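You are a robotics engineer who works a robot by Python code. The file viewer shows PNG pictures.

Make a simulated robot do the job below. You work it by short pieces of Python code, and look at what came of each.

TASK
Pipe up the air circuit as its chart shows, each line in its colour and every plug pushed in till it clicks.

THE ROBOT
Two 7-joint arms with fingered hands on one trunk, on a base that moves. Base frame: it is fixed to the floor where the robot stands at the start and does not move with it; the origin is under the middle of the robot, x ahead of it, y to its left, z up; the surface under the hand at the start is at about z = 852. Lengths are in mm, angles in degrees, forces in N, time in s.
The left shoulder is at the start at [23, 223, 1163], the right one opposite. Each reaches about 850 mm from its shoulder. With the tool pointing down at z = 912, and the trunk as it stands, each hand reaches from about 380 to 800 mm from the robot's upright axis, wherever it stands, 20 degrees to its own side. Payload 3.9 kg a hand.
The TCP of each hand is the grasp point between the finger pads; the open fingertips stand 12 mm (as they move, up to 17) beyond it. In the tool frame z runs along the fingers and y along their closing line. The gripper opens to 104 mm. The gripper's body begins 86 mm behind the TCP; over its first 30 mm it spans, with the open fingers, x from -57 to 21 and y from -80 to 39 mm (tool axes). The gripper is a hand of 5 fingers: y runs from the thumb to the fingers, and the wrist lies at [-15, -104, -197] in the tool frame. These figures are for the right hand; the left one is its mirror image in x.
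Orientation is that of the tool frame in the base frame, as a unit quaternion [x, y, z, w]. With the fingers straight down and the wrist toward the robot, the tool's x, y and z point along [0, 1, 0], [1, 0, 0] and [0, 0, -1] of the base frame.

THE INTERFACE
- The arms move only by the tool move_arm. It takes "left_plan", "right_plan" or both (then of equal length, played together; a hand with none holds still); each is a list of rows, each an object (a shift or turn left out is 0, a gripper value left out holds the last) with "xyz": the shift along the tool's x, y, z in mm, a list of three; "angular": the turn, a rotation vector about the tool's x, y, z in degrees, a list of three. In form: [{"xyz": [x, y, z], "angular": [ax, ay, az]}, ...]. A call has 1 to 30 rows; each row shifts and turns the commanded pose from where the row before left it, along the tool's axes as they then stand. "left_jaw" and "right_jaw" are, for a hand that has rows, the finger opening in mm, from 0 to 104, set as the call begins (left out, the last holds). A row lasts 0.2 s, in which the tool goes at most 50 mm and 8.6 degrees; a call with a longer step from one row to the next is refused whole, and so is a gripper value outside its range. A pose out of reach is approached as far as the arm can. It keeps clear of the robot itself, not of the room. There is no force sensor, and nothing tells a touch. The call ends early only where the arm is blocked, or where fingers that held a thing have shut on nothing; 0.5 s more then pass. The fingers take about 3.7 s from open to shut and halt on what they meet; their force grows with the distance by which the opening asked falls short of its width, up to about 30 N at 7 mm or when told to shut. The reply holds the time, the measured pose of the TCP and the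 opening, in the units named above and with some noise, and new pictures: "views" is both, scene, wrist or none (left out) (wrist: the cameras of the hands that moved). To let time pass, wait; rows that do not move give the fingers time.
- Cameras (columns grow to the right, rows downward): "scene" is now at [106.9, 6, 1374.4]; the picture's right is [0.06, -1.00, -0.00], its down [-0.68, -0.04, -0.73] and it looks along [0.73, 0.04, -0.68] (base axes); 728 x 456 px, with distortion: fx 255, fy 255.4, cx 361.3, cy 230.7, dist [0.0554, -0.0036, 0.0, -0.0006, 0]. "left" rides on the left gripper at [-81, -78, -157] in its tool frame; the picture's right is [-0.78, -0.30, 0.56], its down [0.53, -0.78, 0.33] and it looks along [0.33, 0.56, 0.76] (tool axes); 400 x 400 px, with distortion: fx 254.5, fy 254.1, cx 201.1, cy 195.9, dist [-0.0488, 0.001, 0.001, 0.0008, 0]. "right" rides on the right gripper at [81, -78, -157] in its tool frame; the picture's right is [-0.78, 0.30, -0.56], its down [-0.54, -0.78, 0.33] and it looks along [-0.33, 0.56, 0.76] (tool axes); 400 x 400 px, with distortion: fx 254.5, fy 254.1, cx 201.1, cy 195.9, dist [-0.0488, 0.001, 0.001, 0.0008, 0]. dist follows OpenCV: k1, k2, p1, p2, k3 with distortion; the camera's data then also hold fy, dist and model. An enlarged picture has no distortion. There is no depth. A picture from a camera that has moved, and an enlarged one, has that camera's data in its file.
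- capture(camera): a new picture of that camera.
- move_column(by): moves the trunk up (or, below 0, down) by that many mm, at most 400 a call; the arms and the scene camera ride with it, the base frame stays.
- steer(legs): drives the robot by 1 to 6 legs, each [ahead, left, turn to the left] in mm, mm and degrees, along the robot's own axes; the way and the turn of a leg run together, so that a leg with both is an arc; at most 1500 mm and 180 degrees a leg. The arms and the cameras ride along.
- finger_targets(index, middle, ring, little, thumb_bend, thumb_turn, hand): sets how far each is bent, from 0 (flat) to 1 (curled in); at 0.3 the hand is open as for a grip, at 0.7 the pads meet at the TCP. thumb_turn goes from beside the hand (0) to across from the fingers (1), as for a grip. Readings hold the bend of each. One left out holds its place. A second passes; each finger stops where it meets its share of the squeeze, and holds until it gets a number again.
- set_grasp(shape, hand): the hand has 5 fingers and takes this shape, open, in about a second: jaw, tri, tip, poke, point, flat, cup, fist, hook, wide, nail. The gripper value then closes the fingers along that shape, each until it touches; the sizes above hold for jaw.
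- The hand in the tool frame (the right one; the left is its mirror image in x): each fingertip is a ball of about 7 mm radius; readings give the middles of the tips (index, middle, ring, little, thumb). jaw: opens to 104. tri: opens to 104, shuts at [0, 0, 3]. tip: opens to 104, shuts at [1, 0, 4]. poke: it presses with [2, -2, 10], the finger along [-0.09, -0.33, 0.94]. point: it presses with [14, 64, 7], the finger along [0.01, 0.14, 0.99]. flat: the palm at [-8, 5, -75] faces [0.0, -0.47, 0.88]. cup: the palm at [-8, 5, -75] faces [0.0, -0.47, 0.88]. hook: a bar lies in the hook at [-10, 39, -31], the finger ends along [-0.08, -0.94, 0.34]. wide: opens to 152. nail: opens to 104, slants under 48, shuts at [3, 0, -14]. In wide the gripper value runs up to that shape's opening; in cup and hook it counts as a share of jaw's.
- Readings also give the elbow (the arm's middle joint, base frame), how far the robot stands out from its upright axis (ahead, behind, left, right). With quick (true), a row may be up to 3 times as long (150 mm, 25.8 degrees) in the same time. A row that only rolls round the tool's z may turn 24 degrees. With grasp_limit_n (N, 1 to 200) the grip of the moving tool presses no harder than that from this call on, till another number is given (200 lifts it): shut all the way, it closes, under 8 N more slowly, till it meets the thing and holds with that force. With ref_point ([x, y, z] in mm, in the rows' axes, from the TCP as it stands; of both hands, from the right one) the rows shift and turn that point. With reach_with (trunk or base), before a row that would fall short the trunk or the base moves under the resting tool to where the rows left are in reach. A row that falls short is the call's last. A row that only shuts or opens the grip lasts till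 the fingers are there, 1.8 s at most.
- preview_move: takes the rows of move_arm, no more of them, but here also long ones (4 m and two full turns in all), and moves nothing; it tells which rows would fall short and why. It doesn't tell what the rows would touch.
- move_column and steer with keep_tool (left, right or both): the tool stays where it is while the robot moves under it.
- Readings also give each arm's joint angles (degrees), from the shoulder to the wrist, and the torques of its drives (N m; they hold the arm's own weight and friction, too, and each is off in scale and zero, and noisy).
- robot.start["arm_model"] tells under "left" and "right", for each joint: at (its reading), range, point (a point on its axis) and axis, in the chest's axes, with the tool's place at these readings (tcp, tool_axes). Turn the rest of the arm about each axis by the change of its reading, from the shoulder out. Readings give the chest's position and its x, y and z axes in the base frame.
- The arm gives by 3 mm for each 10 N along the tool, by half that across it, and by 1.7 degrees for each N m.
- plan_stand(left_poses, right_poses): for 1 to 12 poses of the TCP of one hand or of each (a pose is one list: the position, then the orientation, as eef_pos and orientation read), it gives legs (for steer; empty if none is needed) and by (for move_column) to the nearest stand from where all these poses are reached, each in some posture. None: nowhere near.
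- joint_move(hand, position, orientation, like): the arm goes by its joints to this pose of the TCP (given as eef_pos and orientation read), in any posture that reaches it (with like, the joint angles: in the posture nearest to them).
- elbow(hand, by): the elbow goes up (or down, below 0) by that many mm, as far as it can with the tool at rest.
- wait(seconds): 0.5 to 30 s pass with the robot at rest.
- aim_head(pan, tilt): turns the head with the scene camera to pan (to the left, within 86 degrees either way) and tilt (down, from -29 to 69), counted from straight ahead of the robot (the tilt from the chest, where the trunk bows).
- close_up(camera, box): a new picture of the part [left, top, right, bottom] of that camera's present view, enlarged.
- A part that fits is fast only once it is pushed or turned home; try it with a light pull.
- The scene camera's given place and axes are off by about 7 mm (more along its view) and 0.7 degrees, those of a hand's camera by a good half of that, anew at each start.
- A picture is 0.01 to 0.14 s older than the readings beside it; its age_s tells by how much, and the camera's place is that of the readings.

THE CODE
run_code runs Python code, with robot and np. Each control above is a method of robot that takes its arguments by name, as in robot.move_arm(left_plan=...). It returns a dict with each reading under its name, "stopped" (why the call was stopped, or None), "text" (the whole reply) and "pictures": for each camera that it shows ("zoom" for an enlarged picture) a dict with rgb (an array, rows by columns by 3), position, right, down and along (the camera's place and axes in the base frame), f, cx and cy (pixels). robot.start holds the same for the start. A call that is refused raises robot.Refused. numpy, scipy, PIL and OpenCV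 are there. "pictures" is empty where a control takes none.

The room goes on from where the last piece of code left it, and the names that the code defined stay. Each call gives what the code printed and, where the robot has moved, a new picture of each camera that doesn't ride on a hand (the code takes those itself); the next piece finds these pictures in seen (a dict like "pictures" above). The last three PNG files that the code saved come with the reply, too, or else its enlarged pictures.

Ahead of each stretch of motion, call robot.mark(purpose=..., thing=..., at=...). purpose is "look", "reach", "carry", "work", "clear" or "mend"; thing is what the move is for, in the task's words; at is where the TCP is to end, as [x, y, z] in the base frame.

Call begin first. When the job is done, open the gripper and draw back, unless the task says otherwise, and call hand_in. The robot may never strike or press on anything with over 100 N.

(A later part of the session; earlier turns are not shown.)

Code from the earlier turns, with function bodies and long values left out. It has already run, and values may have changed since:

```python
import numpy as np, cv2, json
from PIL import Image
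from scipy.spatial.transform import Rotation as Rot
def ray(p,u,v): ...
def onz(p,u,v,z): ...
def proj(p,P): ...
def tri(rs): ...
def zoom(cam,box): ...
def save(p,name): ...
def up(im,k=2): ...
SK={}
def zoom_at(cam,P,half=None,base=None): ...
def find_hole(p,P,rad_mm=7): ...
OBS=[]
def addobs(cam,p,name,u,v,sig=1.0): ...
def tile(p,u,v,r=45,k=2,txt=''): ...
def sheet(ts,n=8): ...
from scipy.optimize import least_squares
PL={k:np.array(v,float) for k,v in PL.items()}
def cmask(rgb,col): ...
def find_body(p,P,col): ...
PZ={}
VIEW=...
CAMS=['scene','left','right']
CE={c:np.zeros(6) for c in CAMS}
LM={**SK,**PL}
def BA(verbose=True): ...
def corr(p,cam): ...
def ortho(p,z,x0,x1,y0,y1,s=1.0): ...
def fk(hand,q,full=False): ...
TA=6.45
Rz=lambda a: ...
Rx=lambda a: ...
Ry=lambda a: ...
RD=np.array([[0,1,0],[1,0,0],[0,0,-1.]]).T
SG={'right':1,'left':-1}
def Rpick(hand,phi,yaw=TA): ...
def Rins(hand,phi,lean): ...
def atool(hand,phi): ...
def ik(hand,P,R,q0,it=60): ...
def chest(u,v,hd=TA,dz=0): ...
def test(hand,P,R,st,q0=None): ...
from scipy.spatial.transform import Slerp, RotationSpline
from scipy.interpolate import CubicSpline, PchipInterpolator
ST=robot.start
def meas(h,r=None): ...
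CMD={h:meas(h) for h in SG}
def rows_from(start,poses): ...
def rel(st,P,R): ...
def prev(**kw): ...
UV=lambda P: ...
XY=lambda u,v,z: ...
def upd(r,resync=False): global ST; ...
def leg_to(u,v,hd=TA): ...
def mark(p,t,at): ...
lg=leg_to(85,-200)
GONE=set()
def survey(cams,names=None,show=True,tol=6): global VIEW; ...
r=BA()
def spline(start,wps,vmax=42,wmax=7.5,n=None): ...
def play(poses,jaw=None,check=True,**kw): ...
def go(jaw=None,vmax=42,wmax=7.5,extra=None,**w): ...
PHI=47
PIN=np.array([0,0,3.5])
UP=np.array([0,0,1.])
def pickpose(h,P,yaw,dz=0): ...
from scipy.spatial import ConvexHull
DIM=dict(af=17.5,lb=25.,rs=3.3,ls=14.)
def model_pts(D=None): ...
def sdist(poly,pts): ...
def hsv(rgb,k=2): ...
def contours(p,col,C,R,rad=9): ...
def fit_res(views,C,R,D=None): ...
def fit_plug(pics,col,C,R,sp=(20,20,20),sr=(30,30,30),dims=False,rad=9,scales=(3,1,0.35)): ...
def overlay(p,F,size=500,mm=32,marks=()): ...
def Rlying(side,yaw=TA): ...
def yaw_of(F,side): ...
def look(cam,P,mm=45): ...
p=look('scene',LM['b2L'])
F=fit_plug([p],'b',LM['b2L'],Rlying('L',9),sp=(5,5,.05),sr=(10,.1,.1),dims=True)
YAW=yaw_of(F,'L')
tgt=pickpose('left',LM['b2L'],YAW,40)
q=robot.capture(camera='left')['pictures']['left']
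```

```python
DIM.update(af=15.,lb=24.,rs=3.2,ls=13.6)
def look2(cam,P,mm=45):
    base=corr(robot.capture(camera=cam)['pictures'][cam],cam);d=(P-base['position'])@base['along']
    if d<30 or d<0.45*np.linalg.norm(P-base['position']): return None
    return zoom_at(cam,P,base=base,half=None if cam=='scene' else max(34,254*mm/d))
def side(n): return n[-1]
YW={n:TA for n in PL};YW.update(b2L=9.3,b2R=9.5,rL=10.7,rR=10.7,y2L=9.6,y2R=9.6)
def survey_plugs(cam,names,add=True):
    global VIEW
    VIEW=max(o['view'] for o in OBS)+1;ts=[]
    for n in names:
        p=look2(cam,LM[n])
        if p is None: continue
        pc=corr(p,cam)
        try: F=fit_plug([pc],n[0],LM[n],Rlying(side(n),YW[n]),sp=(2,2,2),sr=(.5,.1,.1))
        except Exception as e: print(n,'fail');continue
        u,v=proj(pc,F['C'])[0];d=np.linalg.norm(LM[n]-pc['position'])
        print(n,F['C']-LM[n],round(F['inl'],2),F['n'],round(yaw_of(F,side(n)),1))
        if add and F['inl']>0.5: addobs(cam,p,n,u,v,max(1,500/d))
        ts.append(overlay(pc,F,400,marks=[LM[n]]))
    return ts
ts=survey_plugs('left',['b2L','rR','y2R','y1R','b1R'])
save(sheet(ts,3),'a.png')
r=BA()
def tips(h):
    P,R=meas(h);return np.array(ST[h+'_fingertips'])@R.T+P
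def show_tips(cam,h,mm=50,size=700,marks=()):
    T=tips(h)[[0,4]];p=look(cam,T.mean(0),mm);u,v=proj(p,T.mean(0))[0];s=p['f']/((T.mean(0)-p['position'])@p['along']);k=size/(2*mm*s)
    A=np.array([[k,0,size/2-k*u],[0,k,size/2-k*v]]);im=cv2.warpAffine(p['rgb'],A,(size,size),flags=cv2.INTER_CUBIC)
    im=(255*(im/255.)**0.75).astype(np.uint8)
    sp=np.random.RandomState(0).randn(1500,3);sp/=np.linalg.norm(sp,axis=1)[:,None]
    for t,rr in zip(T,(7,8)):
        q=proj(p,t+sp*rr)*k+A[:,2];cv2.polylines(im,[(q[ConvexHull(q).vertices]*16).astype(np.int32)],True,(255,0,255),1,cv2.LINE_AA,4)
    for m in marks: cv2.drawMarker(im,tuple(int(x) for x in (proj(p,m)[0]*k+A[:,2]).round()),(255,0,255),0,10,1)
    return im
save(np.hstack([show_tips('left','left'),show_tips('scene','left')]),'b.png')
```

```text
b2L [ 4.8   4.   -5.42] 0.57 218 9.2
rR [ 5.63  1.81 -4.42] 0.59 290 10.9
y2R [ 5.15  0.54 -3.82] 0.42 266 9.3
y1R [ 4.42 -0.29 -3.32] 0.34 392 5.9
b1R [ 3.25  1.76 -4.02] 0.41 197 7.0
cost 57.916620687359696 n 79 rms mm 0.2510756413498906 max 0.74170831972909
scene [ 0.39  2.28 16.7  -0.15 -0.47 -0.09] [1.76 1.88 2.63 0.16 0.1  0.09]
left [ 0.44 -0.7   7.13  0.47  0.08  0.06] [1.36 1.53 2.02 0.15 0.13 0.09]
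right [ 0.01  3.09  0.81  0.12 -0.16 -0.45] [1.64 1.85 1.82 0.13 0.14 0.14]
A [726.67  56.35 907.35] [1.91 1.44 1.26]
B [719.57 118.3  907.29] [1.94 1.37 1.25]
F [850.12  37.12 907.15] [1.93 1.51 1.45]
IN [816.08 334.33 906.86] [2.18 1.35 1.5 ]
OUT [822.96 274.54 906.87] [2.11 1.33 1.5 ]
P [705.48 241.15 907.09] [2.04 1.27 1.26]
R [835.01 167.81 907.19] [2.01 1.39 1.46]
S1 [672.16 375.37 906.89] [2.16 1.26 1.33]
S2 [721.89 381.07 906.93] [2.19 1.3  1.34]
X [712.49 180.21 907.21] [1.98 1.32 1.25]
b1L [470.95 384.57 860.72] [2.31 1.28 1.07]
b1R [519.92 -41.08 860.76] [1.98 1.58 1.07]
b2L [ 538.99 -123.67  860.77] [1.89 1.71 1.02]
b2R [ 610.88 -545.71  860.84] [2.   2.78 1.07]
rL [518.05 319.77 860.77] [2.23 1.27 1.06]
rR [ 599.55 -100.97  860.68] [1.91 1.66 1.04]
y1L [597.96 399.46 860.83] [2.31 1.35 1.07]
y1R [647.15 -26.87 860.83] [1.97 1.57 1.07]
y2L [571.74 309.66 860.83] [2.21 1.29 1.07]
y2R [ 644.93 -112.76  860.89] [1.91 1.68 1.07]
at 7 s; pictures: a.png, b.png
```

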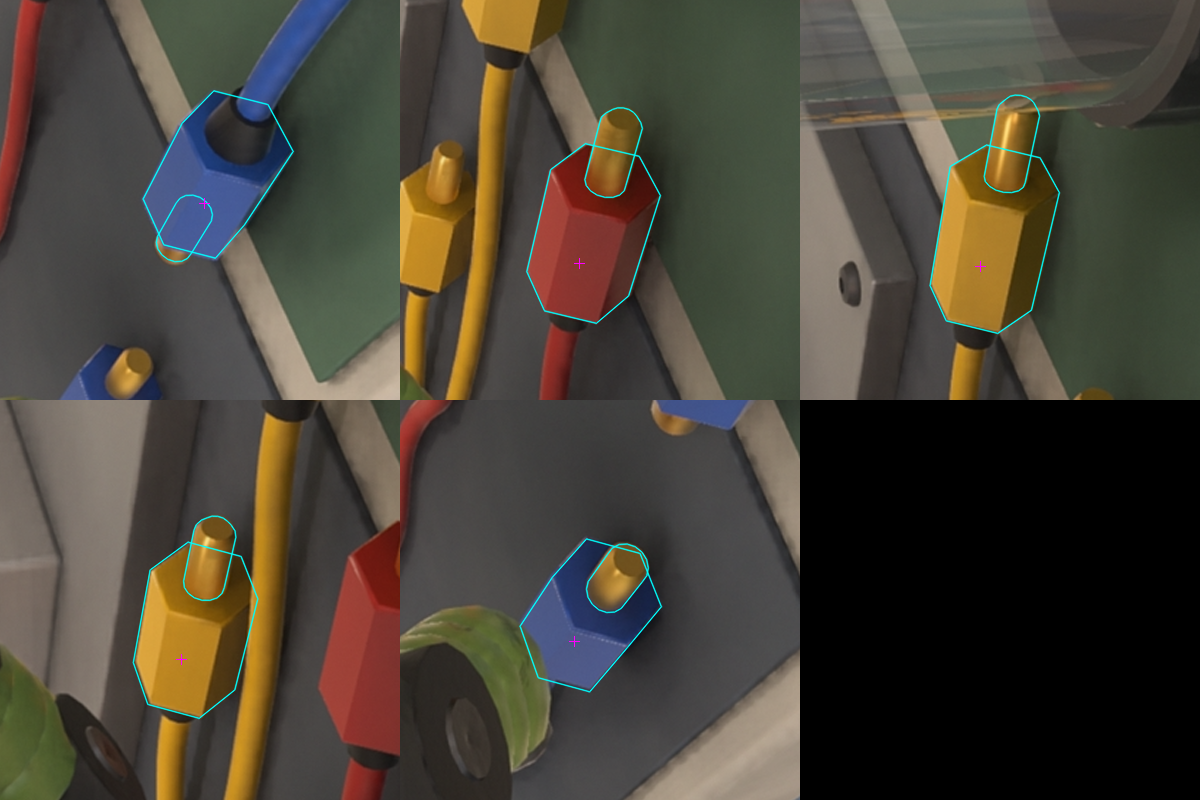

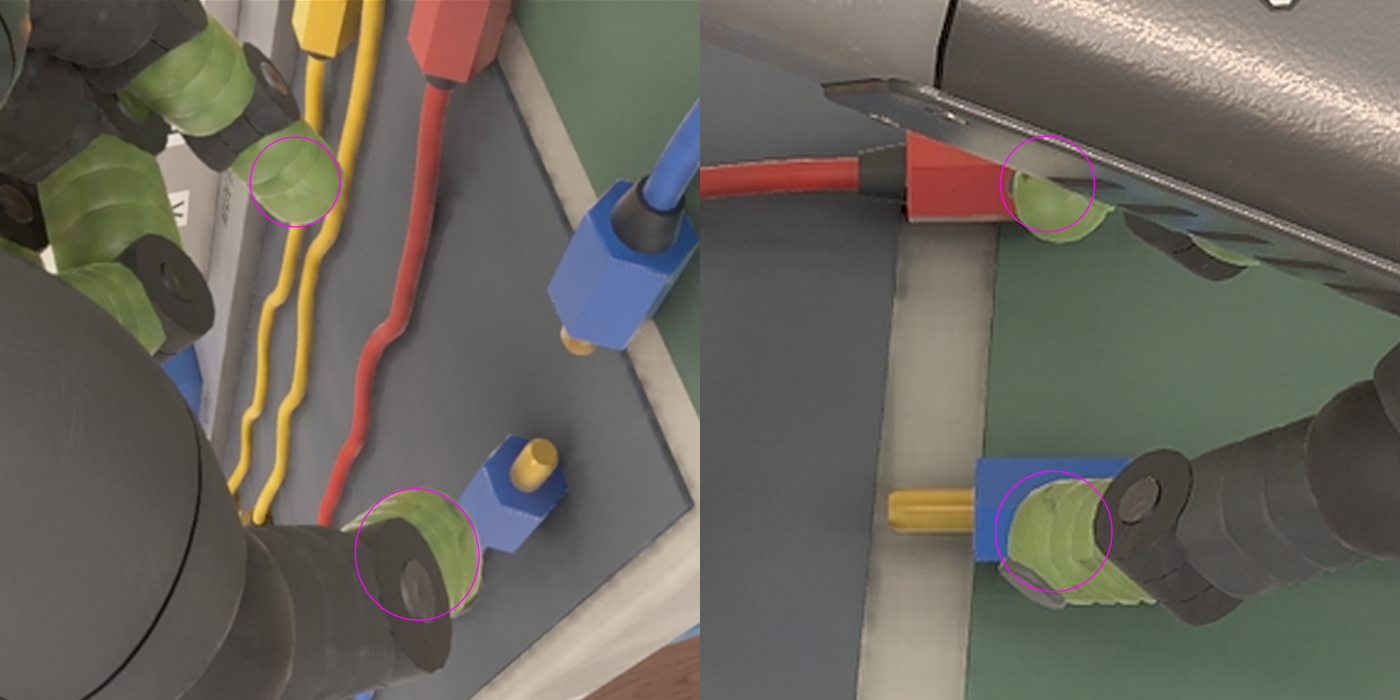

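```python
FS={c:0. for c in CAMS};FIX={}
def BA(verbose=1):
    names=sorted({o['name'] for o in OBS});views=sorted({o['view'] for o in OBS})
    ni={n:i for i,n in enumerate(names)};vi={n:i for i,n in enumerate(views)}
    ci=np.array([CAMS.index(o['cam']) for o in OBS]);li=np.array([ni[o['name']] for o in OBS]);wi=np.array([vi[o['view']] for o in OBS])
    O=np.array([o['o'] for o in OBS]);RR=np.array([o['R'] for o in OBS]);XYo=np.array([o['xy'] for o in OBS]);sg=np.array([o['sig'] for o in OBS])*0.0005
    n=len(names)
    def f(x,raw=False):
        ce=x[:18].reshape(3,6);fs=x[18:21];P=x[21:21+3*n].reshape(-1,3);ve=x[21+3*n:].reshape(-1,6)
        e=ce[ci]+ve[wi]
        c=np.einsum('nji,nj->ni',RR,P[li]-O)-e[:,:3];c=Rot.from_rotvec(-np.radians(e[:,3:])).apply(c)
        r=(c[:,:2]/c[:,2:]*(1+fs[ci,None]/100)-XYo)
        if raw: return r*c[:,2:]
        res=[(r/sg[:,None]).ravel(),ce[0]/[4,4,7,.45,.45,.45],ce[1]/[2.2,2.2,3.5,.25,.25,.25],ce[2]/[2.2,2.2,3.5,.25,.25,.25],fs/1.0,(ve/[.3,.3,.3,.05,.05,.05]).ravel()]
        p=lambda k:P[ni[k]];ex=[]
        for g in [list(SK),list(PL)]:
            m=np.mean([p(k)[2] for k in g]);ex+=[(p(k)[2]-m)/0.3 for k in g]
        ex.append((m-860.5)/3)
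        ex+=list((p('P')-2*p('X')+p('B'))/.15)+list((p('X')-2*p('B')+p('A'))/.15)
        for k,(v,s) in FIX.items():
            if k in ni: ex+=list((p(k)-v)/s)
        return np.concatenate(res+[ex])
    x0=np.concatenate([np.concatenate([CE[c] for c in CAMS]),[FS[c] for c in CAMS],np.concatenate([LM[k] if k in LM else FIX[k][0] for k in names]),np.zeros(6*len(views))])
    s=least_squares(f,x0,loss='soft_l1',f_scale=2.5)
    sd=np.sqrt(np.diag(np.linalg.inv(s.jac.T@s.jac)))
    for i,c in enumerate(CAMS): CE[c]=s.x[6*i:6*i+6];FS[c]=s.x[18+i]
    for k in names:
        if k in LM: LM[k]=s.x[21+3*ni[k]:24+3*ni[k]]
    r=f(s.x,True)
    if verbose:
        print('cost',round(s.cost,1),'n',len(OBS),'rms mm',np.sqrt((r**2).mean()).round(2),'max',np.abs(r).max().round(2))
        for i,c in enumerate(CAMS): print(c,CE[c],sd[6*i:6*i+6],'f%',round(FS[c],2),round(sd[18+i],2))
    if verbose>1:
        for k in names:
            if k in LM: print(k,LM[k],sd[21+3*ni[k]:24+3*ni[k]])
    return r
def corr(p,cam):
    q=dict(p);Rm=np.stack([p['right'],p['down'],p['along']],1);U,_,Vt=np.linalg.svd(Rm);Rm=U@Vt;e=CE[cam]
    q['position']=np.array(p['position'])+Rm@e[:3];R2=Rm@Rot.from_rotvec(np.radians(e[3:])).as_matrix()
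    q['right'],q['down'],q['along']=R2.T;q['fy']=p.get('fy',p['f'])*(1+FS[cam]/100);q['f']=p['f']*(1+FS[cam]/100);q['raw']=p;q['cam']=cam;return q
r=BA(2)
CLIP=[0.]
_mp=model_pts
def model_pts(D=None):
    b,s=_mp(D)
    if CLIP[0]:
        D=D or DIM;b=b.copy();lo=b[:,0]*np.sign(CLIP[0])>D['af']/2-0.01;c=abs(CLIP[0]);b[lo,0]-=CLIP[0];b[lo,1]+=np.sign(b[lo,1])*c*0.577
    return b,s
print(Rlying('L')[:,0],Rlying('R')[:,0])
ts=[]
for n in ['b2L','rR','y2R']:
    ps=[look('left',LM[n])]+[corr(PZ[c,n],c) for c in('scene','right')]
    for cl in (0,0.7,1.4):
        CLIP[0]=-cl*Rlying(n[-1])[2,0]
        F=fit_plug(ps,n[0],LM[n],Rlying(n[-1],YW[n]),sr=(3,.1,.1),dims=True);print(n,cl,F['C'],round(yaw_of(F,n[-1]),1),{k:round(float(v),2) for k,v in F['D'].items()},round(F['inl'],2),round(F['cost'],1))
    ts+=[overlay(p,F,400) for p in ps]
save(sheet(ts,3),'a.png')
save(np.hstack([show_tips('left','left'),show_tips('scene','left')]),'b.png')
```

```text
cost 55.2 n 79 rms mm 0.22 max 0.72
scene [ 0.05  1.55 22.86 -0.23 -0.45 -0.05] [1.74 1.83 3.8  0.14 0.1  0.09] f% -0.81 0.49
left [ 0.62 -0.71  4.92  0.49  0.06  0.08] [1.35 1.55 2.59 0.14 0.12 0.1 ] f% 0.64 0.48
right [-0.27  3.35  0.12  0.13 -0.15 -0.4 ] [1.66 1.87 2.43 0.12 0.14 0.13] f% 0.26 0.42
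A [727.12  56.45 906.66] [1.89 1.42 1.25]
B [720.08 118.47 906.58] [1.93 1.35 1.24]
F [850.73  37.26 906.38] [1.95 1.5  1.31]
IN [816.55 334.52 906.45] [2.23 1.37 1.3 ]
OUT [823.41 274.76 906.44] [2.16 1.35 1.3 ]
P [706.11 241.42 906.37] [2.05 1.27 1.27]
R [835.66 168.06 906.46] [2.05 1.38 1.31]
S1 [672.75 375.56 906.44] [2.19 1.27 1.28]
S2 [722.48 381.26 906.47] [2.22 1.32 1.28]
X [713.06 180.44 906.49] [1.98 1.3  1.25]
b1L [471.66 384.64 860.32] [2.31 1.27 1.1 ]
b1R [520.2  -40.85 860.37] [1.98 1.56 1.1 ]
b2L [ 539.1  -123.42  860.36] [1.9  1.69 1.05]
b2R [ 610.87 -545.14  860.4 ] [2.04 2.7  1.11]
rL [518.61 319.92 860.37] [2.24 1.25 1.1 ]
rR [ 599.83 -100.81  860.31] [1.92 1.64 1.07]
y1L [598.6  399.69 860.41] [2.33 1.34 1.1 ]
y1R [647.36 -26.77 860.41] [1.97 1.55 1.1 ]
y2L [572.31 309.85 860.41] [2.22 1.28 1.1 ]
y2R [ 645.11 -112.63  860.46] [1.92 1.65 1.1 ]
[ 0. -0.  1.] [ 0.  0. -1.]
b2L 0 [ 539.36 -123.61  860.1 ] 9.2 {'af': 14.58, 'lb': 22.52, 'rs': 3.3, 'ls': 14.17} 0.62 186.0
b2L 0.7 [ 539.53 -123.69  859.71] 9.4 {'af': 14.7, 'lb': 22.52, 'rs': 3.32, 'ls': 14.24} 0.61 183.0
b2L 1.4 [ 539.58 -123.75  859.56] 9.4 {'af': 14.76, 'lb': 22.45, 'rs': 3.33, 'ls': 14.33} 0.59 182.3
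rR 0 [ 599.99 -101.    860.3 ] 11.2 {'af': 14.67, 'lb': 23.06, 'rs': 3.24, 'ls': 13.6} 0.6 175.3
rR 0.7 [ 600.01 -101.03  860.19] 11.3 {'af': 14.78, 'lb': 23.06, 'rs': 3.24, 'ls': 13.55} 0.59 174.7
rR 1.4 [ 600.01 -101.03  860.12] 11.4 {'af': 14.87, 'lb': 22.97, 'rs': 3.27, 'ls': 13.54} 0.59 177.0
y2R 0 [ 645.47 -112.82  860.01] 9.9 {'af': 15.42, 'lb': 23.78, 'rs': 3.36, 'ls': 13.15} 0.54 185.4
y2R 0.7 [ 645.48 -112.83  859.93] 9.9 {'af': 15.5, 'lb': 23.79, 'rs': 3.37, 'ls': 13.15} 0.54 187.0
y2R 1.4 [ 645.49 -112.82  859.87] 9.9 {'af': 15.54, 'lb': 23.82, 'rs': 3.38, 'ls': 13.15} 0.54 192.4
at 7 s; pictures: a.png, b.png
```

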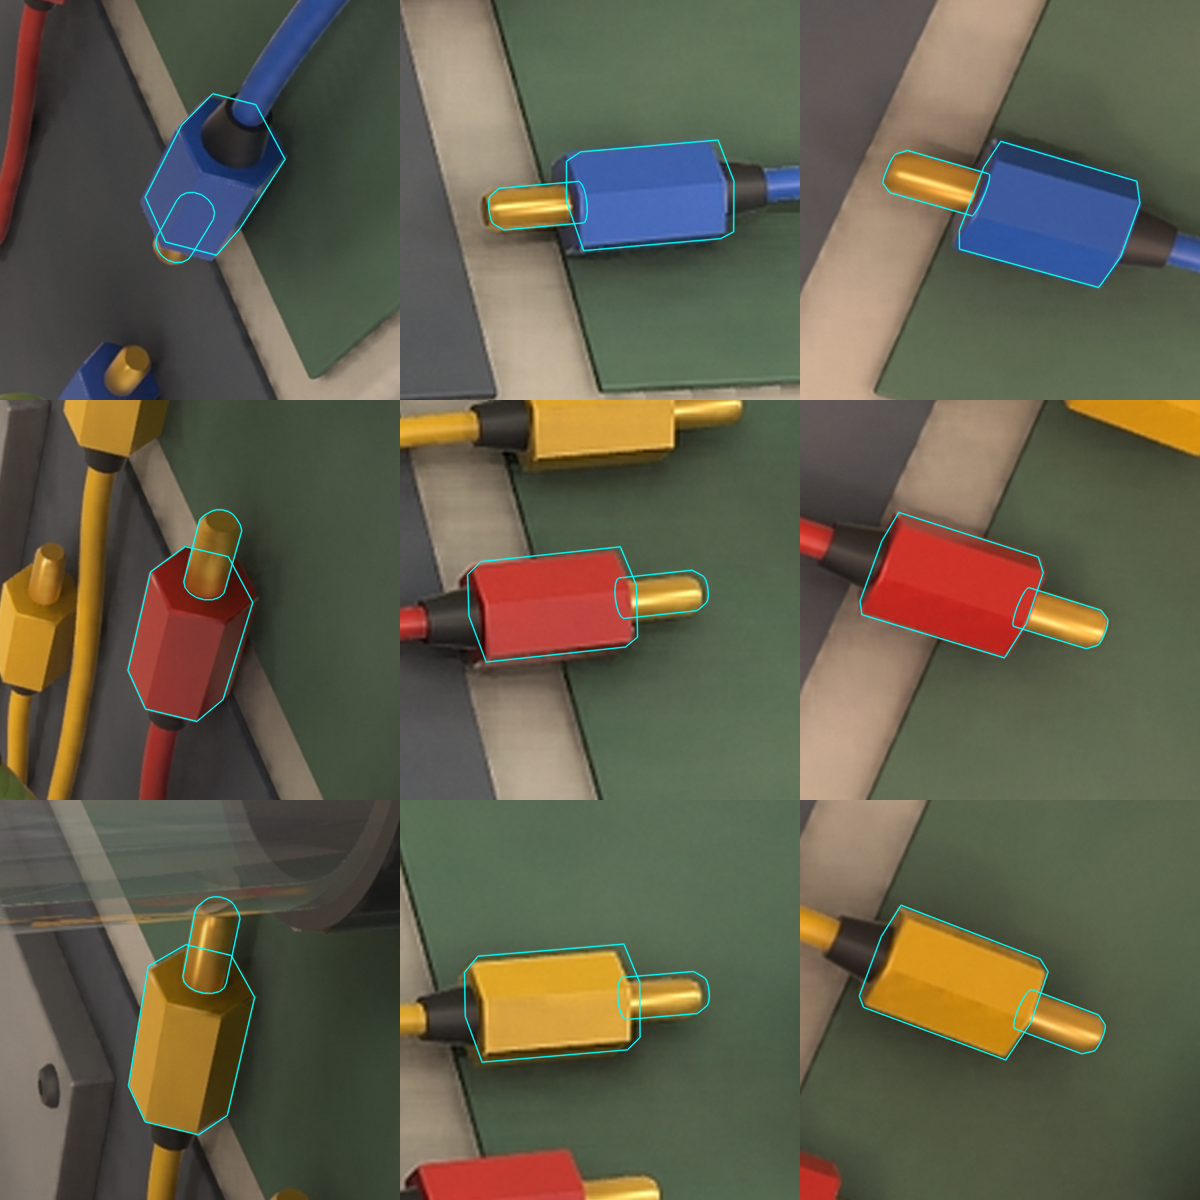

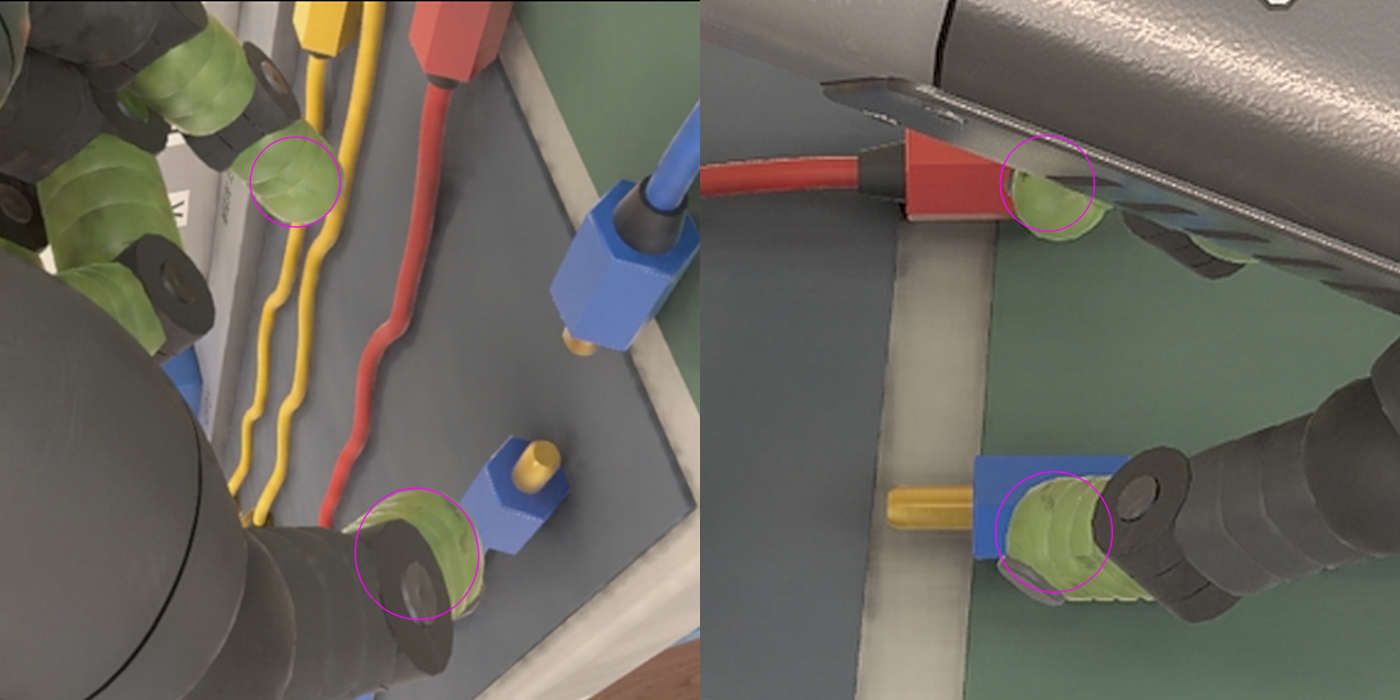

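```python
CLIP[0]=0
tgt=pickpose('left',[539.0,-123.6,860.4],9.3)
mark('reach','left plug of the far blue line',tgt[0])
go(left=[tgt],vmax=20,jaw={'left':32})
def grip(h,jaw,n=1,**kw): return play({h:[CMD[h]]*n},{h:jaw},check=False,**kw)
grip('left',0,2,grasp_limit_n=20)
print(ST['left_bend'],tips('left')[[0,4]])
save(np.hstack([show_tips('left','left',35),show_tips('scene','left',35)]),'b.png')
```

```text
t=8.4 left at [ 539.3 -126.6  862.8] err [-0.11 -0.47  0.01] rot [ 0.28 -0.09  0.12] w=32.0 tips [0.4, 22.8, 2.8] [1.0, -24.2, 2.7]
t=10.3 left at [ 541.9 -126.   864.6] err [2.49 0.13 1.81] rot [ 0.3 -0.3  0.2] w=11.9 tips [-2.4, 12.8, 3.7] [3.3, -9.2, 0.2]
[0.65, 0.98, 1.0, 1.0, 0.67, 1.0] [[ 554.37 -122.81  860.4 ]
 [ 532.42 -125.17  866.83]]
at 10 s; pictures: scene, b.png
```

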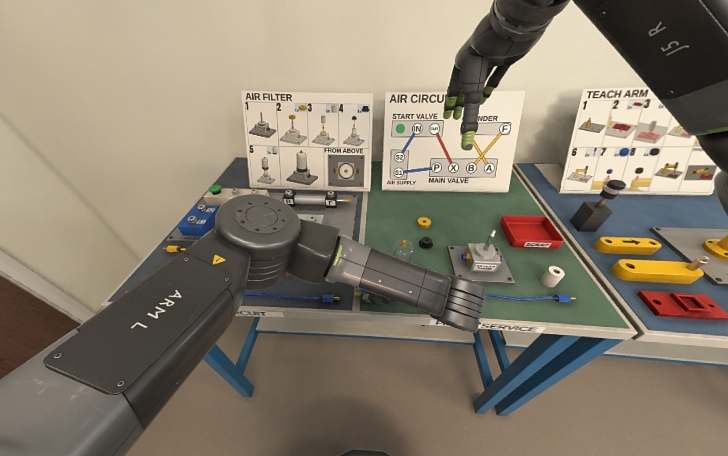

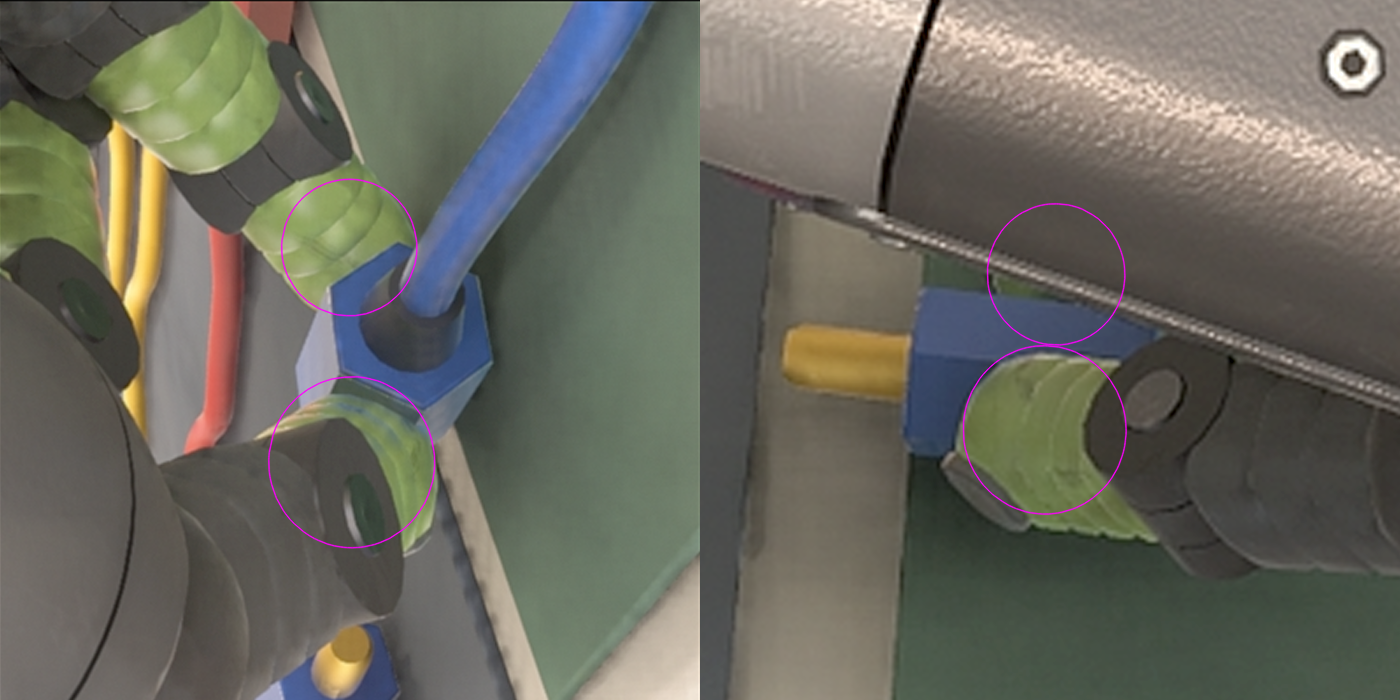

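```python
P0,R0_=CMD['left']
e=(XY(528,-110,912),Rz(TA)@Rx(20)@RD)
mark('carry','blue line',e[0])
go(left=[(P0+[0,4,22],R0_),e],vmax=25,wmax=6)
INH={}
def inhand_nominal(h):
    z=atool(h,PHI);y=np.array([0,1.,0]);T=np.array(ST[h+'_fingertips'])[[0,4]]
    return T.mean(0),np.stack([np.cross(y,z),y,z],1)
def fit_inhand(h,col,cams,multi=True,size=520,marks=()):
    P,R=meas(h);c,r=INH.get(h) or inhand_nominal(h)
    C=P+R@c;ps=[look(cam,C) for cam in cams];ps=[p for p in ps if p]
    Fs=[]
    for roll in ((0,20,40) if multi else (0,)):
        Fs.append(fit_plug(ps,col,C,R@r@Rz(roll),sp=(3,3,3),sr=(15,15,30)))
    F=min(Fs,key=lambda f:f['cost']);c,r=R.T@(F['C']-P),R.T@F['R']
    print(h,cams,'c',c,'axis',r[:,2],'phi',np.degrees(np.arctan2(r[2,2],abs(r[0,2]))).round(1),'skew',np.degrees(np.arcsin(r[1,2])).round(1),'inl',round(F['inl'],2),F['n'],'tip',F['C']+F['R'][:,2]*25.6)
    F['inh']=(c,r);F['im']=np.hstack([overlay(p,F,size,marks=marks) for p in ps]);F['ps']=ps;return F
F=fit_inhand('left','b',['left','scene']);save(F['im'],'a.png')
save(np.hstack([up(robot.capture(camera=c)['pictures'][c]) for c in('left','right')]),'b.png')
```

```text
STOPPED stopped in row 5 (left hand): the held thing left the tool; the commanded pose is now the measured one
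time: 11.7
left_eef_pos: [539.8, -96.5, 905.2]
left_orientation: [0.63, 0.722, 0.187, -0.218]
left_gripper_width: 0.0
left_shape: tip
left_bend: [0.68, 0.93, 0.95, 0.96, 0.7, 1.0]
left_fingertips: [[-0.7, 5.8, 3.8], [9.2, -4.2, -46.9], [24.7, -7.8, -55.3], [36.2, -8.0, -62.9], [0.5, -6.7, 3.3]]
left_joint angles: [95.4, 5.2, -108.1, 102.7, 55.4, -107.0, 87.5]
left_joint torques: [18.99, 1.16, 8.69, -0.74, -0.8, -0.73, 0.05]
left_elbow: [429.6, 80.7, 1173.8]
right_eef_pos: [648.4, -248.0, 1201.3]
right_orientation: [0.665, 0.746, -0.002, 0.0]
right_gripper_width: 103.9
right_shape: jaw
right_bend: [0.3, 0.3, 0.3, 0.3, 0.3, 0.97]
right_fingertips: [[6.4, 57.9, 3.6], [-10.8, 58.8, 4.1], [-28.4, 58.7, 0.4], [-43.7, 57.4, -18.7], [-0.5, -58.8, 1.9]]
right_joint angles: [102.7, 27.2, -59.6, 90.4, -114.6, 106.0, -126.8]
right_joint torques: [16.01, -0.42, 5.6, -0.49, -0.61, -0.5, 0.01]
right_elbow: [463.6, -508.1, 1225.2]
left joints allow a turn about the tool's z of: [180.0, -70.0]
trunk travel left (down, up): [-280.0, 111.0]
robot x, y, heading: [110.1, -188.8, 6.5]
stands out: [605.0, 378.0, 298.0, 436.0]
chest position: [95.0, -192.0, 1165.2]
chest axes: [[0.9924, 0.1131, -0.0478], [-0.1132, 0.9936, 0.0005], [0.0475, 0.0049, 0.9989]]
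head pan, tilt: [3.2, 40.4]
stopped in row 5 (left hand): the held thing left the tool; the commanded pose is now the measured one
t=11.7 left at [539.8 -96.5 905.2] err [0. 0. 0.] rot [0. 0. 0.] w=0.0 tips [-0.7, 5.8, 3.8] [0.5, -6.7, 3.3]
Traceback (most recent call last):
  File "code17", line 15, in fit_inhand
    Fs.append(fit_plug(ps,col,C,R@r@Rz(roll),sp=(3,3,3),sr=(15,15,30)))
              ~~~~~~~~^^^^^^^^^^^^^^^^^^^^^^^^^^^^^^^^^^^^^^^^^^^^^^^^
  File "code13", line 84, in fit_plug
    s=least_squares(f,x,x_scale=[1,1,1,4,4,8]+[1]*(len(x)-6),max_nfev=40);x=s.x
  File "code13", line 82, in f
    r=fit_res(views,*un(x))/sc
      ~~~~~~~^^^^^^^^^^^^^^
  File "code13", line 75, in fit_res
    return np.concatenate(res)
           ~~~~~~~~~~~~~~^^^^^
ValueError: need at least one array to concatenate
at 12 s; pictures: scene, 205_zoom.png, 207_zoom.png
```

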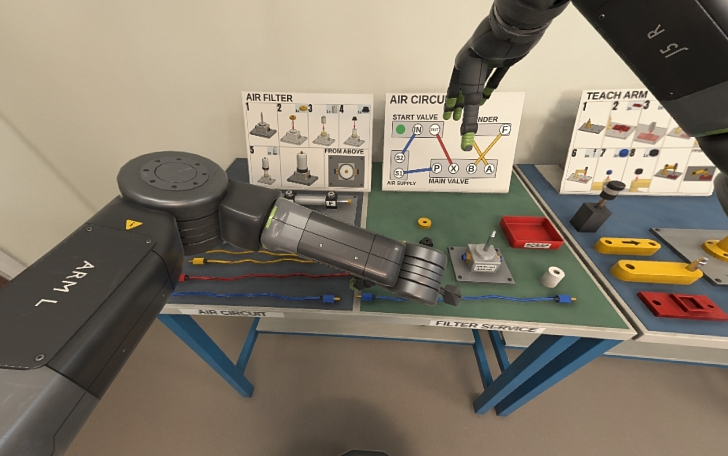

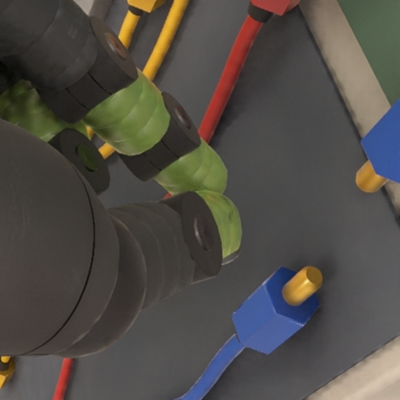

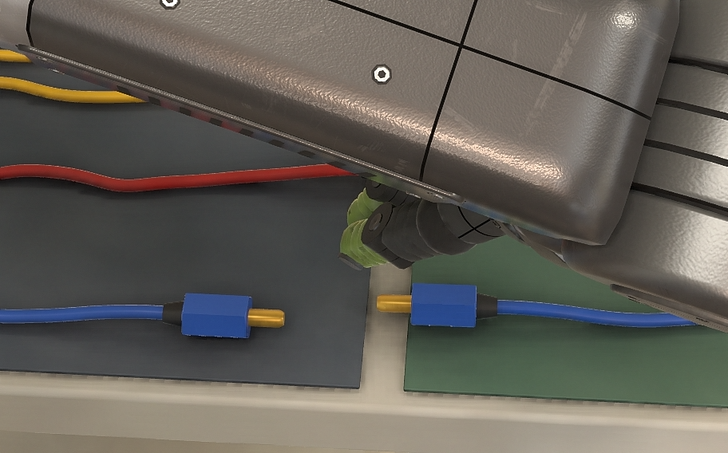

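```python
import os,glob
fs=sorted(glob.glob('*_zoom.png')+glob.glob('*/*_zoom.png'));print(os.getcwd(),fs[-8:],os.listdir('.')[:10])
im=Image.open(fs[-4]);print(im.info,im.size)
```

```text
/workdir/runs/start0 ['pics/187_zoom.png', 'pics/189_zoom.png', 'pics/191_zoom.png', 'pics/193_zoom.png', 'pics/198_zoom.png', 'pics/200_zoom.png', 'pics/205_zoom.png', 'pics/207_zoom.png'] ['now.json', '.link', '.new', 'a.png', '.mark', 'c.png', 'w.png', '.shown', 'd.png', 'e.png']
{} (400, 400)
at 12 s; pictures: none, as the robot has not moved
```

```python
im=Image.open('pics/198_zoom.png');im.load();print(im.info,getattr(im,'text',None))
print(sorted(glob.glob('pics/19*')))
save(up(np.array(im.convert('RGB')),3),'a.png')
```

```text
{} {}
['pics/190_left.json', 'pics/190_left.png', 'pics/191_zoom.json', 'pics/191_zoom.png', 'pics/192_scene.json', 'pics/192_scene.png', 'pics/193_zoom.json', 'pics/193_zoom.png', 'pics/197_left.json', 'pics/197_left.png', 'pics/198_zoom.json', 'pics/198_zoom.png', 'pics/199_scene.json', 'pics/199_scene.png']
at 12 s; pictures: a.png
```

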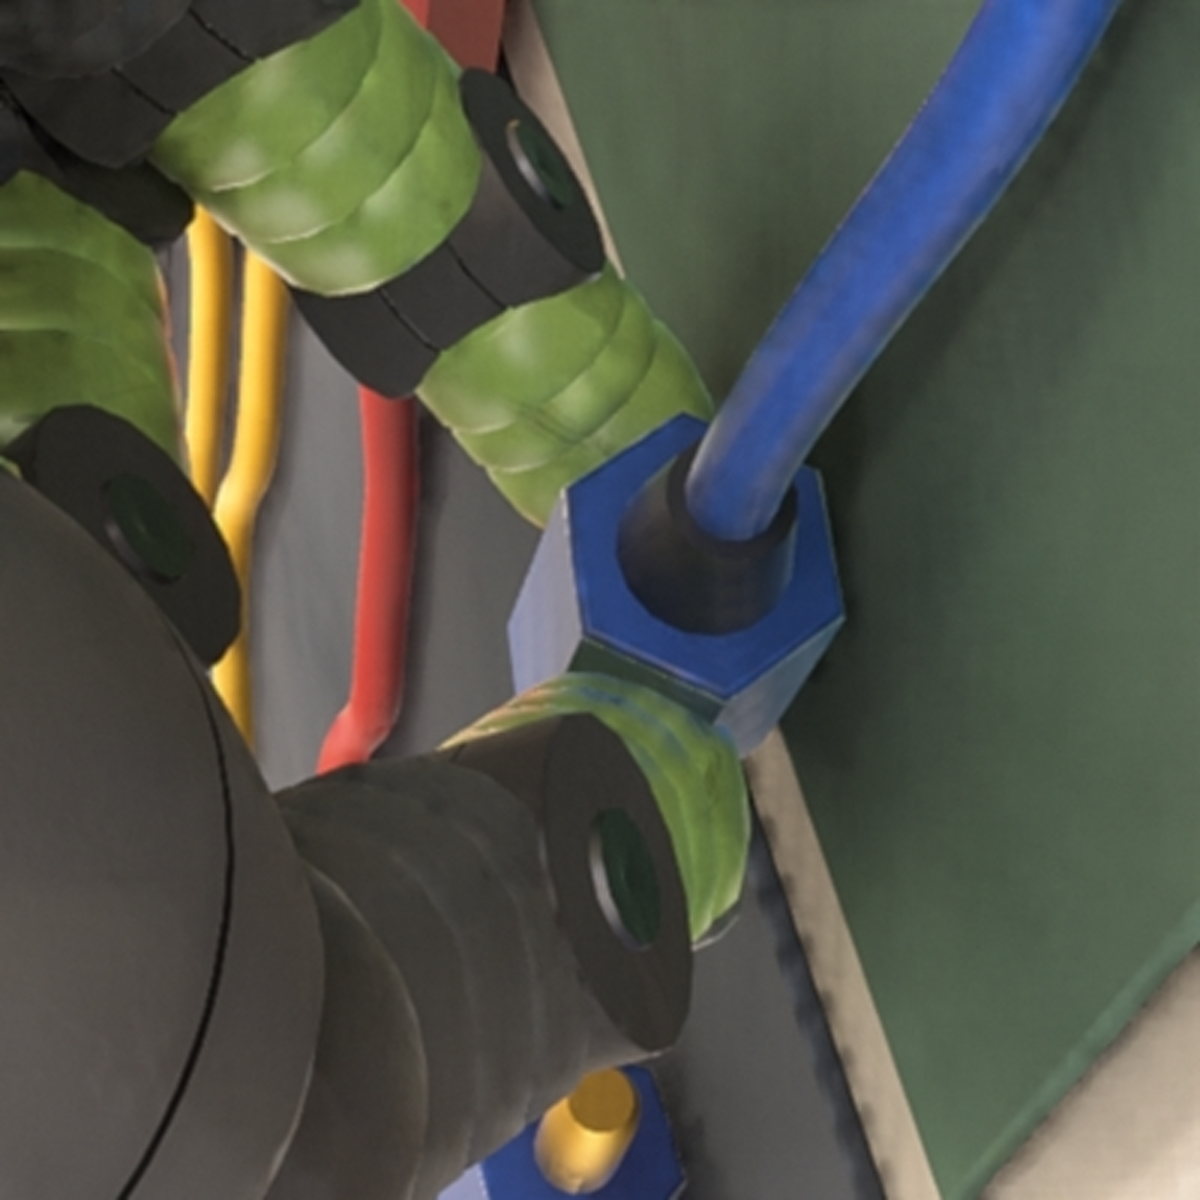

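```python
def loadpic(n,cam):
    j=json.load(open(f'pics/{n}_zoom.json'));p={k:(np.array(v,float) if isinstance(v,list) else v) for k,v in j.items()};p['rgb']=np.array(Image.open(f'pics/{n}_zoom.png').convert('RGB'));return corr(p,cam)
print(json.load(open('pics/198_zoom.json')))
pa,pb=loadpic(198,'left'),loadpic(200,'scene')
vs=np.array([(686,414),(820,470),(846,618),(727,699),(584,638),(565,489)])/3-1/3
R1=Rlying('L',5);body,stem=model_pts()
idx=[int(np.argmin(np.linalg.norm((proj(pa,body[:6]@R1.T+LM['b2L'])-proj(pa,LM['b2L']-12*R1[:,2]))-(v-vs.mean(0)),axis=1))) for v in vs];print(idx)
vw=[(pb,contours(pb,'b',LM['b2L'],R1))]
def f(x):
    R=R1@Rot.from_rotvec(x[3:],degrees=True).as_matrix();q=proj(pa,body@R.T+x[:3]);r=fit_res(vw,x[:3],R)/1.5
    return np.concatenate([(q[idx]-vs).ravel(),q[idx[5]+6]-np.array([508,626])/3,r/np.sqrt(1+r*r)*.7])
s=least_squares(f,np.r_[LM['b2L'],0,0,0]);Rf=R1@Rot.from_rotvec(s.x[3:],degrees=True).as_matrix();print(s.x,s.fun[:14],Rf[:,2])
T=np.array([[554.37,-122.81,860.4],[532.42,-125.17,866.83]]);print('tips in plug frame (up,back,stem)',(T-s.x[:3])@Rf)
Ff=dict(C=s.x[:3],R=Rf)
ps=[look('left',LM['b2L']),look('scene',LM['b2L'])]
F=fit_plug(ps,'b',LM['b2L']+[-7,0,0],Rlying('L',8),sr=(10,.3,.3));print(F['C'],yaw_of(F,'L'),F['inl']);GONE.add('b2L')
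save(sheet([overlay(pa,Ff),overlay(pb,Ff)]+[overlay(p,F) for p in ps],2),'a.png')
ts=survey_plugs('left',['rR','y2R','y1R','b1R']);save(sheet(ts,4),'b.png')
```

```text
{'position': [491.7, -306.6, 911.4], 'right': [-0.2679, -0.1657, -0.949], 'down': [-0.8662, 0.4729, 0.1619], 'along': [0.422, 0.8654, -0.2703], 'f': 1062.5, 'cx': 197.3, 'cy': -7.5, 'age_s': 0.046}
[1, 2, 3, 4, 5, 0]
[ 541.3  -122.9   859.86   -3.86   -0.12    8.69] [-0.78 -2.15  1.08  0.25  0.8  -0.05  0.44  1.92 -0.37 -0.01 -0.5  -0.34 -0.59  0.13] [-0.02  1.   -0.01]
tips in plug frame (up,back,stem) [[ 2.5  12.84 -0.18]
 [ 5.53 -9.87 -2.14]]
[ 539.47 -124.25  859.2 ] 7.201400043704291 0.8683127572016461
rR [ 1.65  1.39 -1.59] 0.55 264 10.9
y2R [ 2.31  1.3  -1.52] 0.63 241 9.5
y1R [ 2.16  1.24 -1.09] 0.38 393 5.9
b1R [ 1.09  3.58 -3.09] 0.66 224 6.4
at 12 s; pictures: a.png, b.png
```

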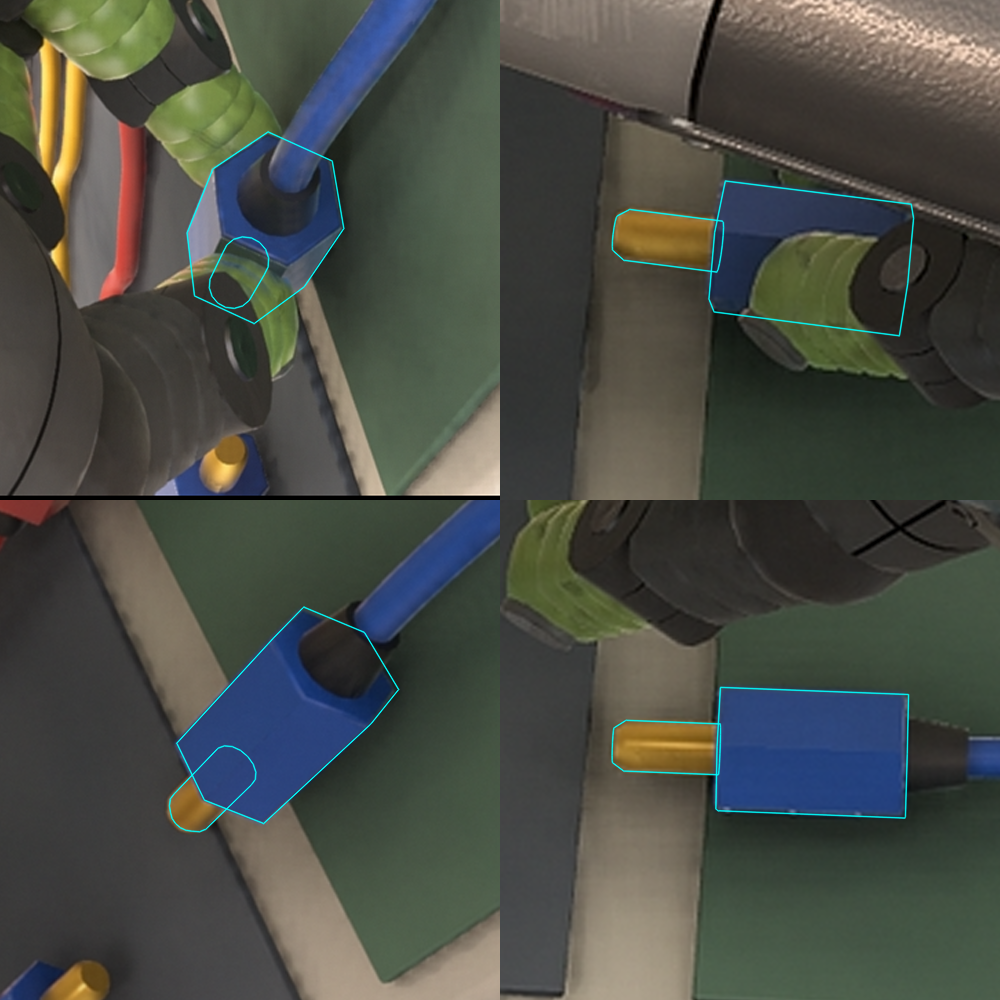

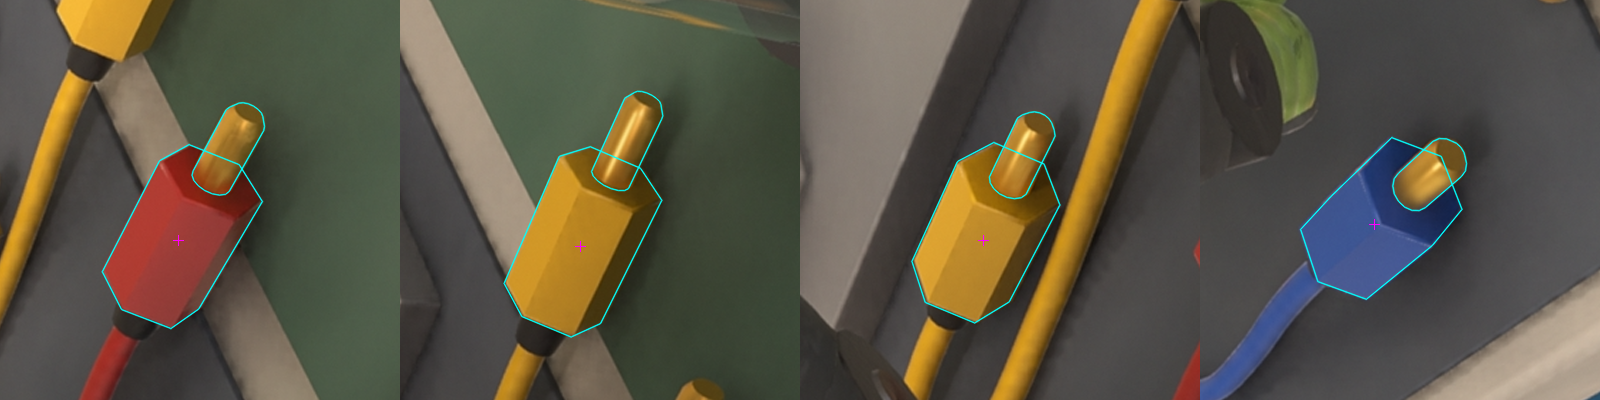

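```python
def f(x):
    D=dict(DIM);D['af']=x[6];body,_=model_pts(D)
    R=R1@Rot.from_rotvec(x[3:6],degrees=True).as_matrix();q=proj(pa,body@R.T+x[:3]);r=fit_res(vw,x[:3],R,D)/1.5
    return np.concatenate([(q[idx]-vs).ravel(),q[idx[5]+6]-np.array([508,626])/3,r/np.sqrt(1+r*r)*.7])
print(least_squares(f,np.r_[LM['b2L'],0,0,0,15]).x)
r=BA(2)
for o,e in zip(OBS,r):
    if o['view']>6: print(o['cam'],o['view'],o['name'],e)
ps=[look('left',LM['b2L']),look('scene',LM['b2L'])]
for cl in (0,-.7,-1.4):
    CLIP[0]=cl
    F=fit_plug(ps,'b',LM['b2L'],Rlying('L',8),sr=(10,.3,.3),dims=True);print(F['C'],yaw_of(F,'L'),F['inl'],F['cost'],F['D'])
CLIP[0]=0
save(np.hstack([show_tips('left','left',35),show_tips('scene','left',35)]),'b.png')
```

```text
[ 541.29 -123.16  859.97   -4.28   -0.08    8.56   14.59]
cost 56.5 n 82 rms mm 0.22 max 0.73
scene [ 0.53  1.7  22.45 -0.22 -0.46 -0.05] [1.62 1.82 3.69 0.14 0.1  0.09] f% -0.79 0.48
left [ 0.76 -0.74  4.54  0.5   0.05  0.08] [1.29 1.55 2.21 0.14 0.12 0.09] f% 0.68 0.4
right [ 0.    3.56  0.23  0.15 -0.14 -0.41] [1.57 1.81 2.38 0.12 0.14 0.13] f% 0.25 0.41
A [727.28  56.15 906.54] [1.88 1.25 1.2 ]
B [720.24 118.2  906.46] [1.91 1.19 1.2 ]
F [850.98  36.95 906.27] [1.94 1.32 1.27]
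IN [816.79 334.4  906.33] [2.2  1.23 1.26]
OUT [823.65 274.6  906.32] [2.13 1.2  1.26]
P [706.27 241.24 906.25] [2.02 1.11 1.22]
R [835.9  167.84 906.34] [2.03 1.22 1.26]
S1 [672.89 375.46 906.31] [2.15 1.13 1.23]
S2 [722.66 381.17 906.34] [2.19 1.18 1.24]
X [713.22 180.21 906.37] [1.96 1.15 1.21]
b1L [471.67 384.56 860.11] [2.24 1.11 1.07]
b1R [520.35 -41.35 859.96] [1.9  1.34 1.05]
b2L [ 539.16 -123.82  860.2 ] [1.87 1.45 1.03]
b2R [ 611.11 -545.84  860.18] [2.   2.3  1.08]
rL [518.66 319.8  860.16] [2.18 1.08 1.06]
rR [ 599.95 -101.18  860.15] [1.87 1.39 1.04]
y1L [598.72 399.63 860.2 ] [2.27 1.16 1.07]
y1R [647.55 -27.13 860.19] [1.94 1.33 1.07]
y2L [572.4  309.73 860.2 ] [2.17 1.11 1.07]
y2R [ 645.36 -113.02  860.33] [1.88 1.38 1.07]
left 7 b2L [ 0.02 -0.04]
left 7 rR [0.01 0.06]
left 8 rR [0.03 0.03]
left 8 y2R [0.09 0.04]
left 8 b1R [-0.14  0.04]
[ 539.25 -124.58  859.48] 7.227478166934147 0.8407766990291262 69.12353147853608 {'af': np.float64(14.994117451401276), 'lb': np.float64(23.464424947509222), 'rs': np.float64(3.202047946176711), 'ls': np.float64(13.590868215635632)}
[ 539.33 -124.6   859.33] 7.26515086046063 0.8385214007782101 69.63932322180095 {'af': np.float64(15.037040030035142), 'lb': np.float64(23.656218855829803), 'rs': np.float64(3.205339673645421), 'ls': np.float64(13.556101366698707)}
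[ 539.27 -124.58  859.41] 7.227045455245616 0.8245614035087719 71.02483954401734 {'af': np.float64(15.031993919802625), 'lb': np.float64(23.52547522093356), 'rs': np.float64(3.2034998323973825), 'ls': np.float64(13.57856319931357)}
at 12 s; pictures: b.png
```

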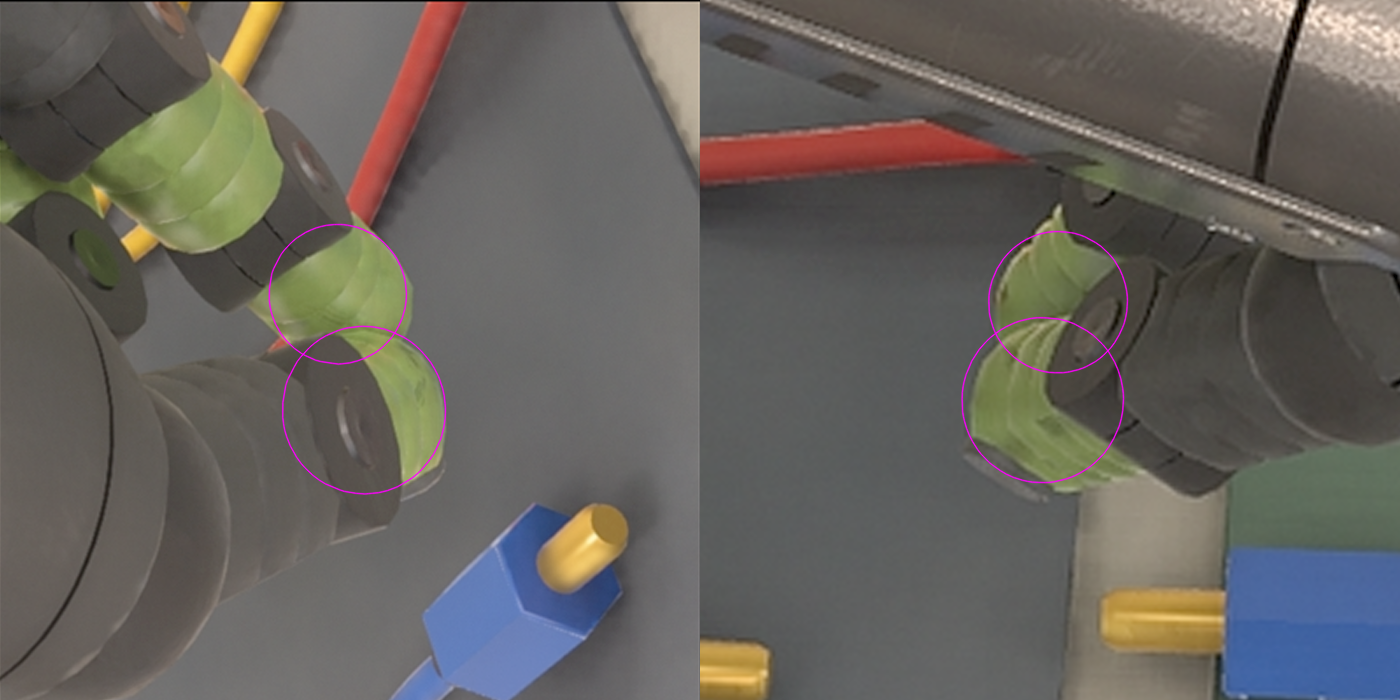

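```python
PC=np.array([539.2,-124.4,859.4])
tgt=pickpose('left',PC+[0.5,0,-0.8],7.3)
mark('mend','left plug of the far blue line',tgt[0])
go(left=[(tgt[0]+[0,0,24],tgt[1]),tgt],vmax=14,wmax=5,jaw={'left':28})
print(tips('left')[[0,4]]-PC,ST['left_joint torques'])
i1=show_tips('left','left',30,600)
grip('left',0,1,grasp_limit_n=5)
print(ST['left_bend'],tips('left')[[0,4]]-PC,ST['left_joint torques'])
save(np.hstack([i1,show_tips('left','left',30,600),show_tips('scene','left',30,600)]),'b.png')
```

```text
t=13.5 left at [ 539.6 -126.2  862.6] err [-0.43  0.74  1.61] rot [0.17 0.05 0.14] w=29.0 tips [0.4, 21.6, 3.7] [-0.2, -22.6, 3.0]
[[ 21.43   3.96   0.97]
 [-22.28  -2.68   1.02]] [16.95, 1.34, 7.21, 0.32, -0.65, -0.21, 0.1]
t=15.0 left at [ 540.5 -125.3  862.9] err [0.47 1.64 1.91] rot [ 0.22 -0.13  0.15] w=11.2 tips [0.5, 12.8, 4.7] [0.3, -14.8, 3.1]
[0.64, 0.95, 0.98, 0.99, 0.64, 1.0] [[ 13.51   4.52   0.71]
 [-13.69  -0.36   1.57]] [14.93, -0.18, 7.08, 0.91, 0.2, -0.02, 0.18]
at 15 s; pictures: scene, b.png
```

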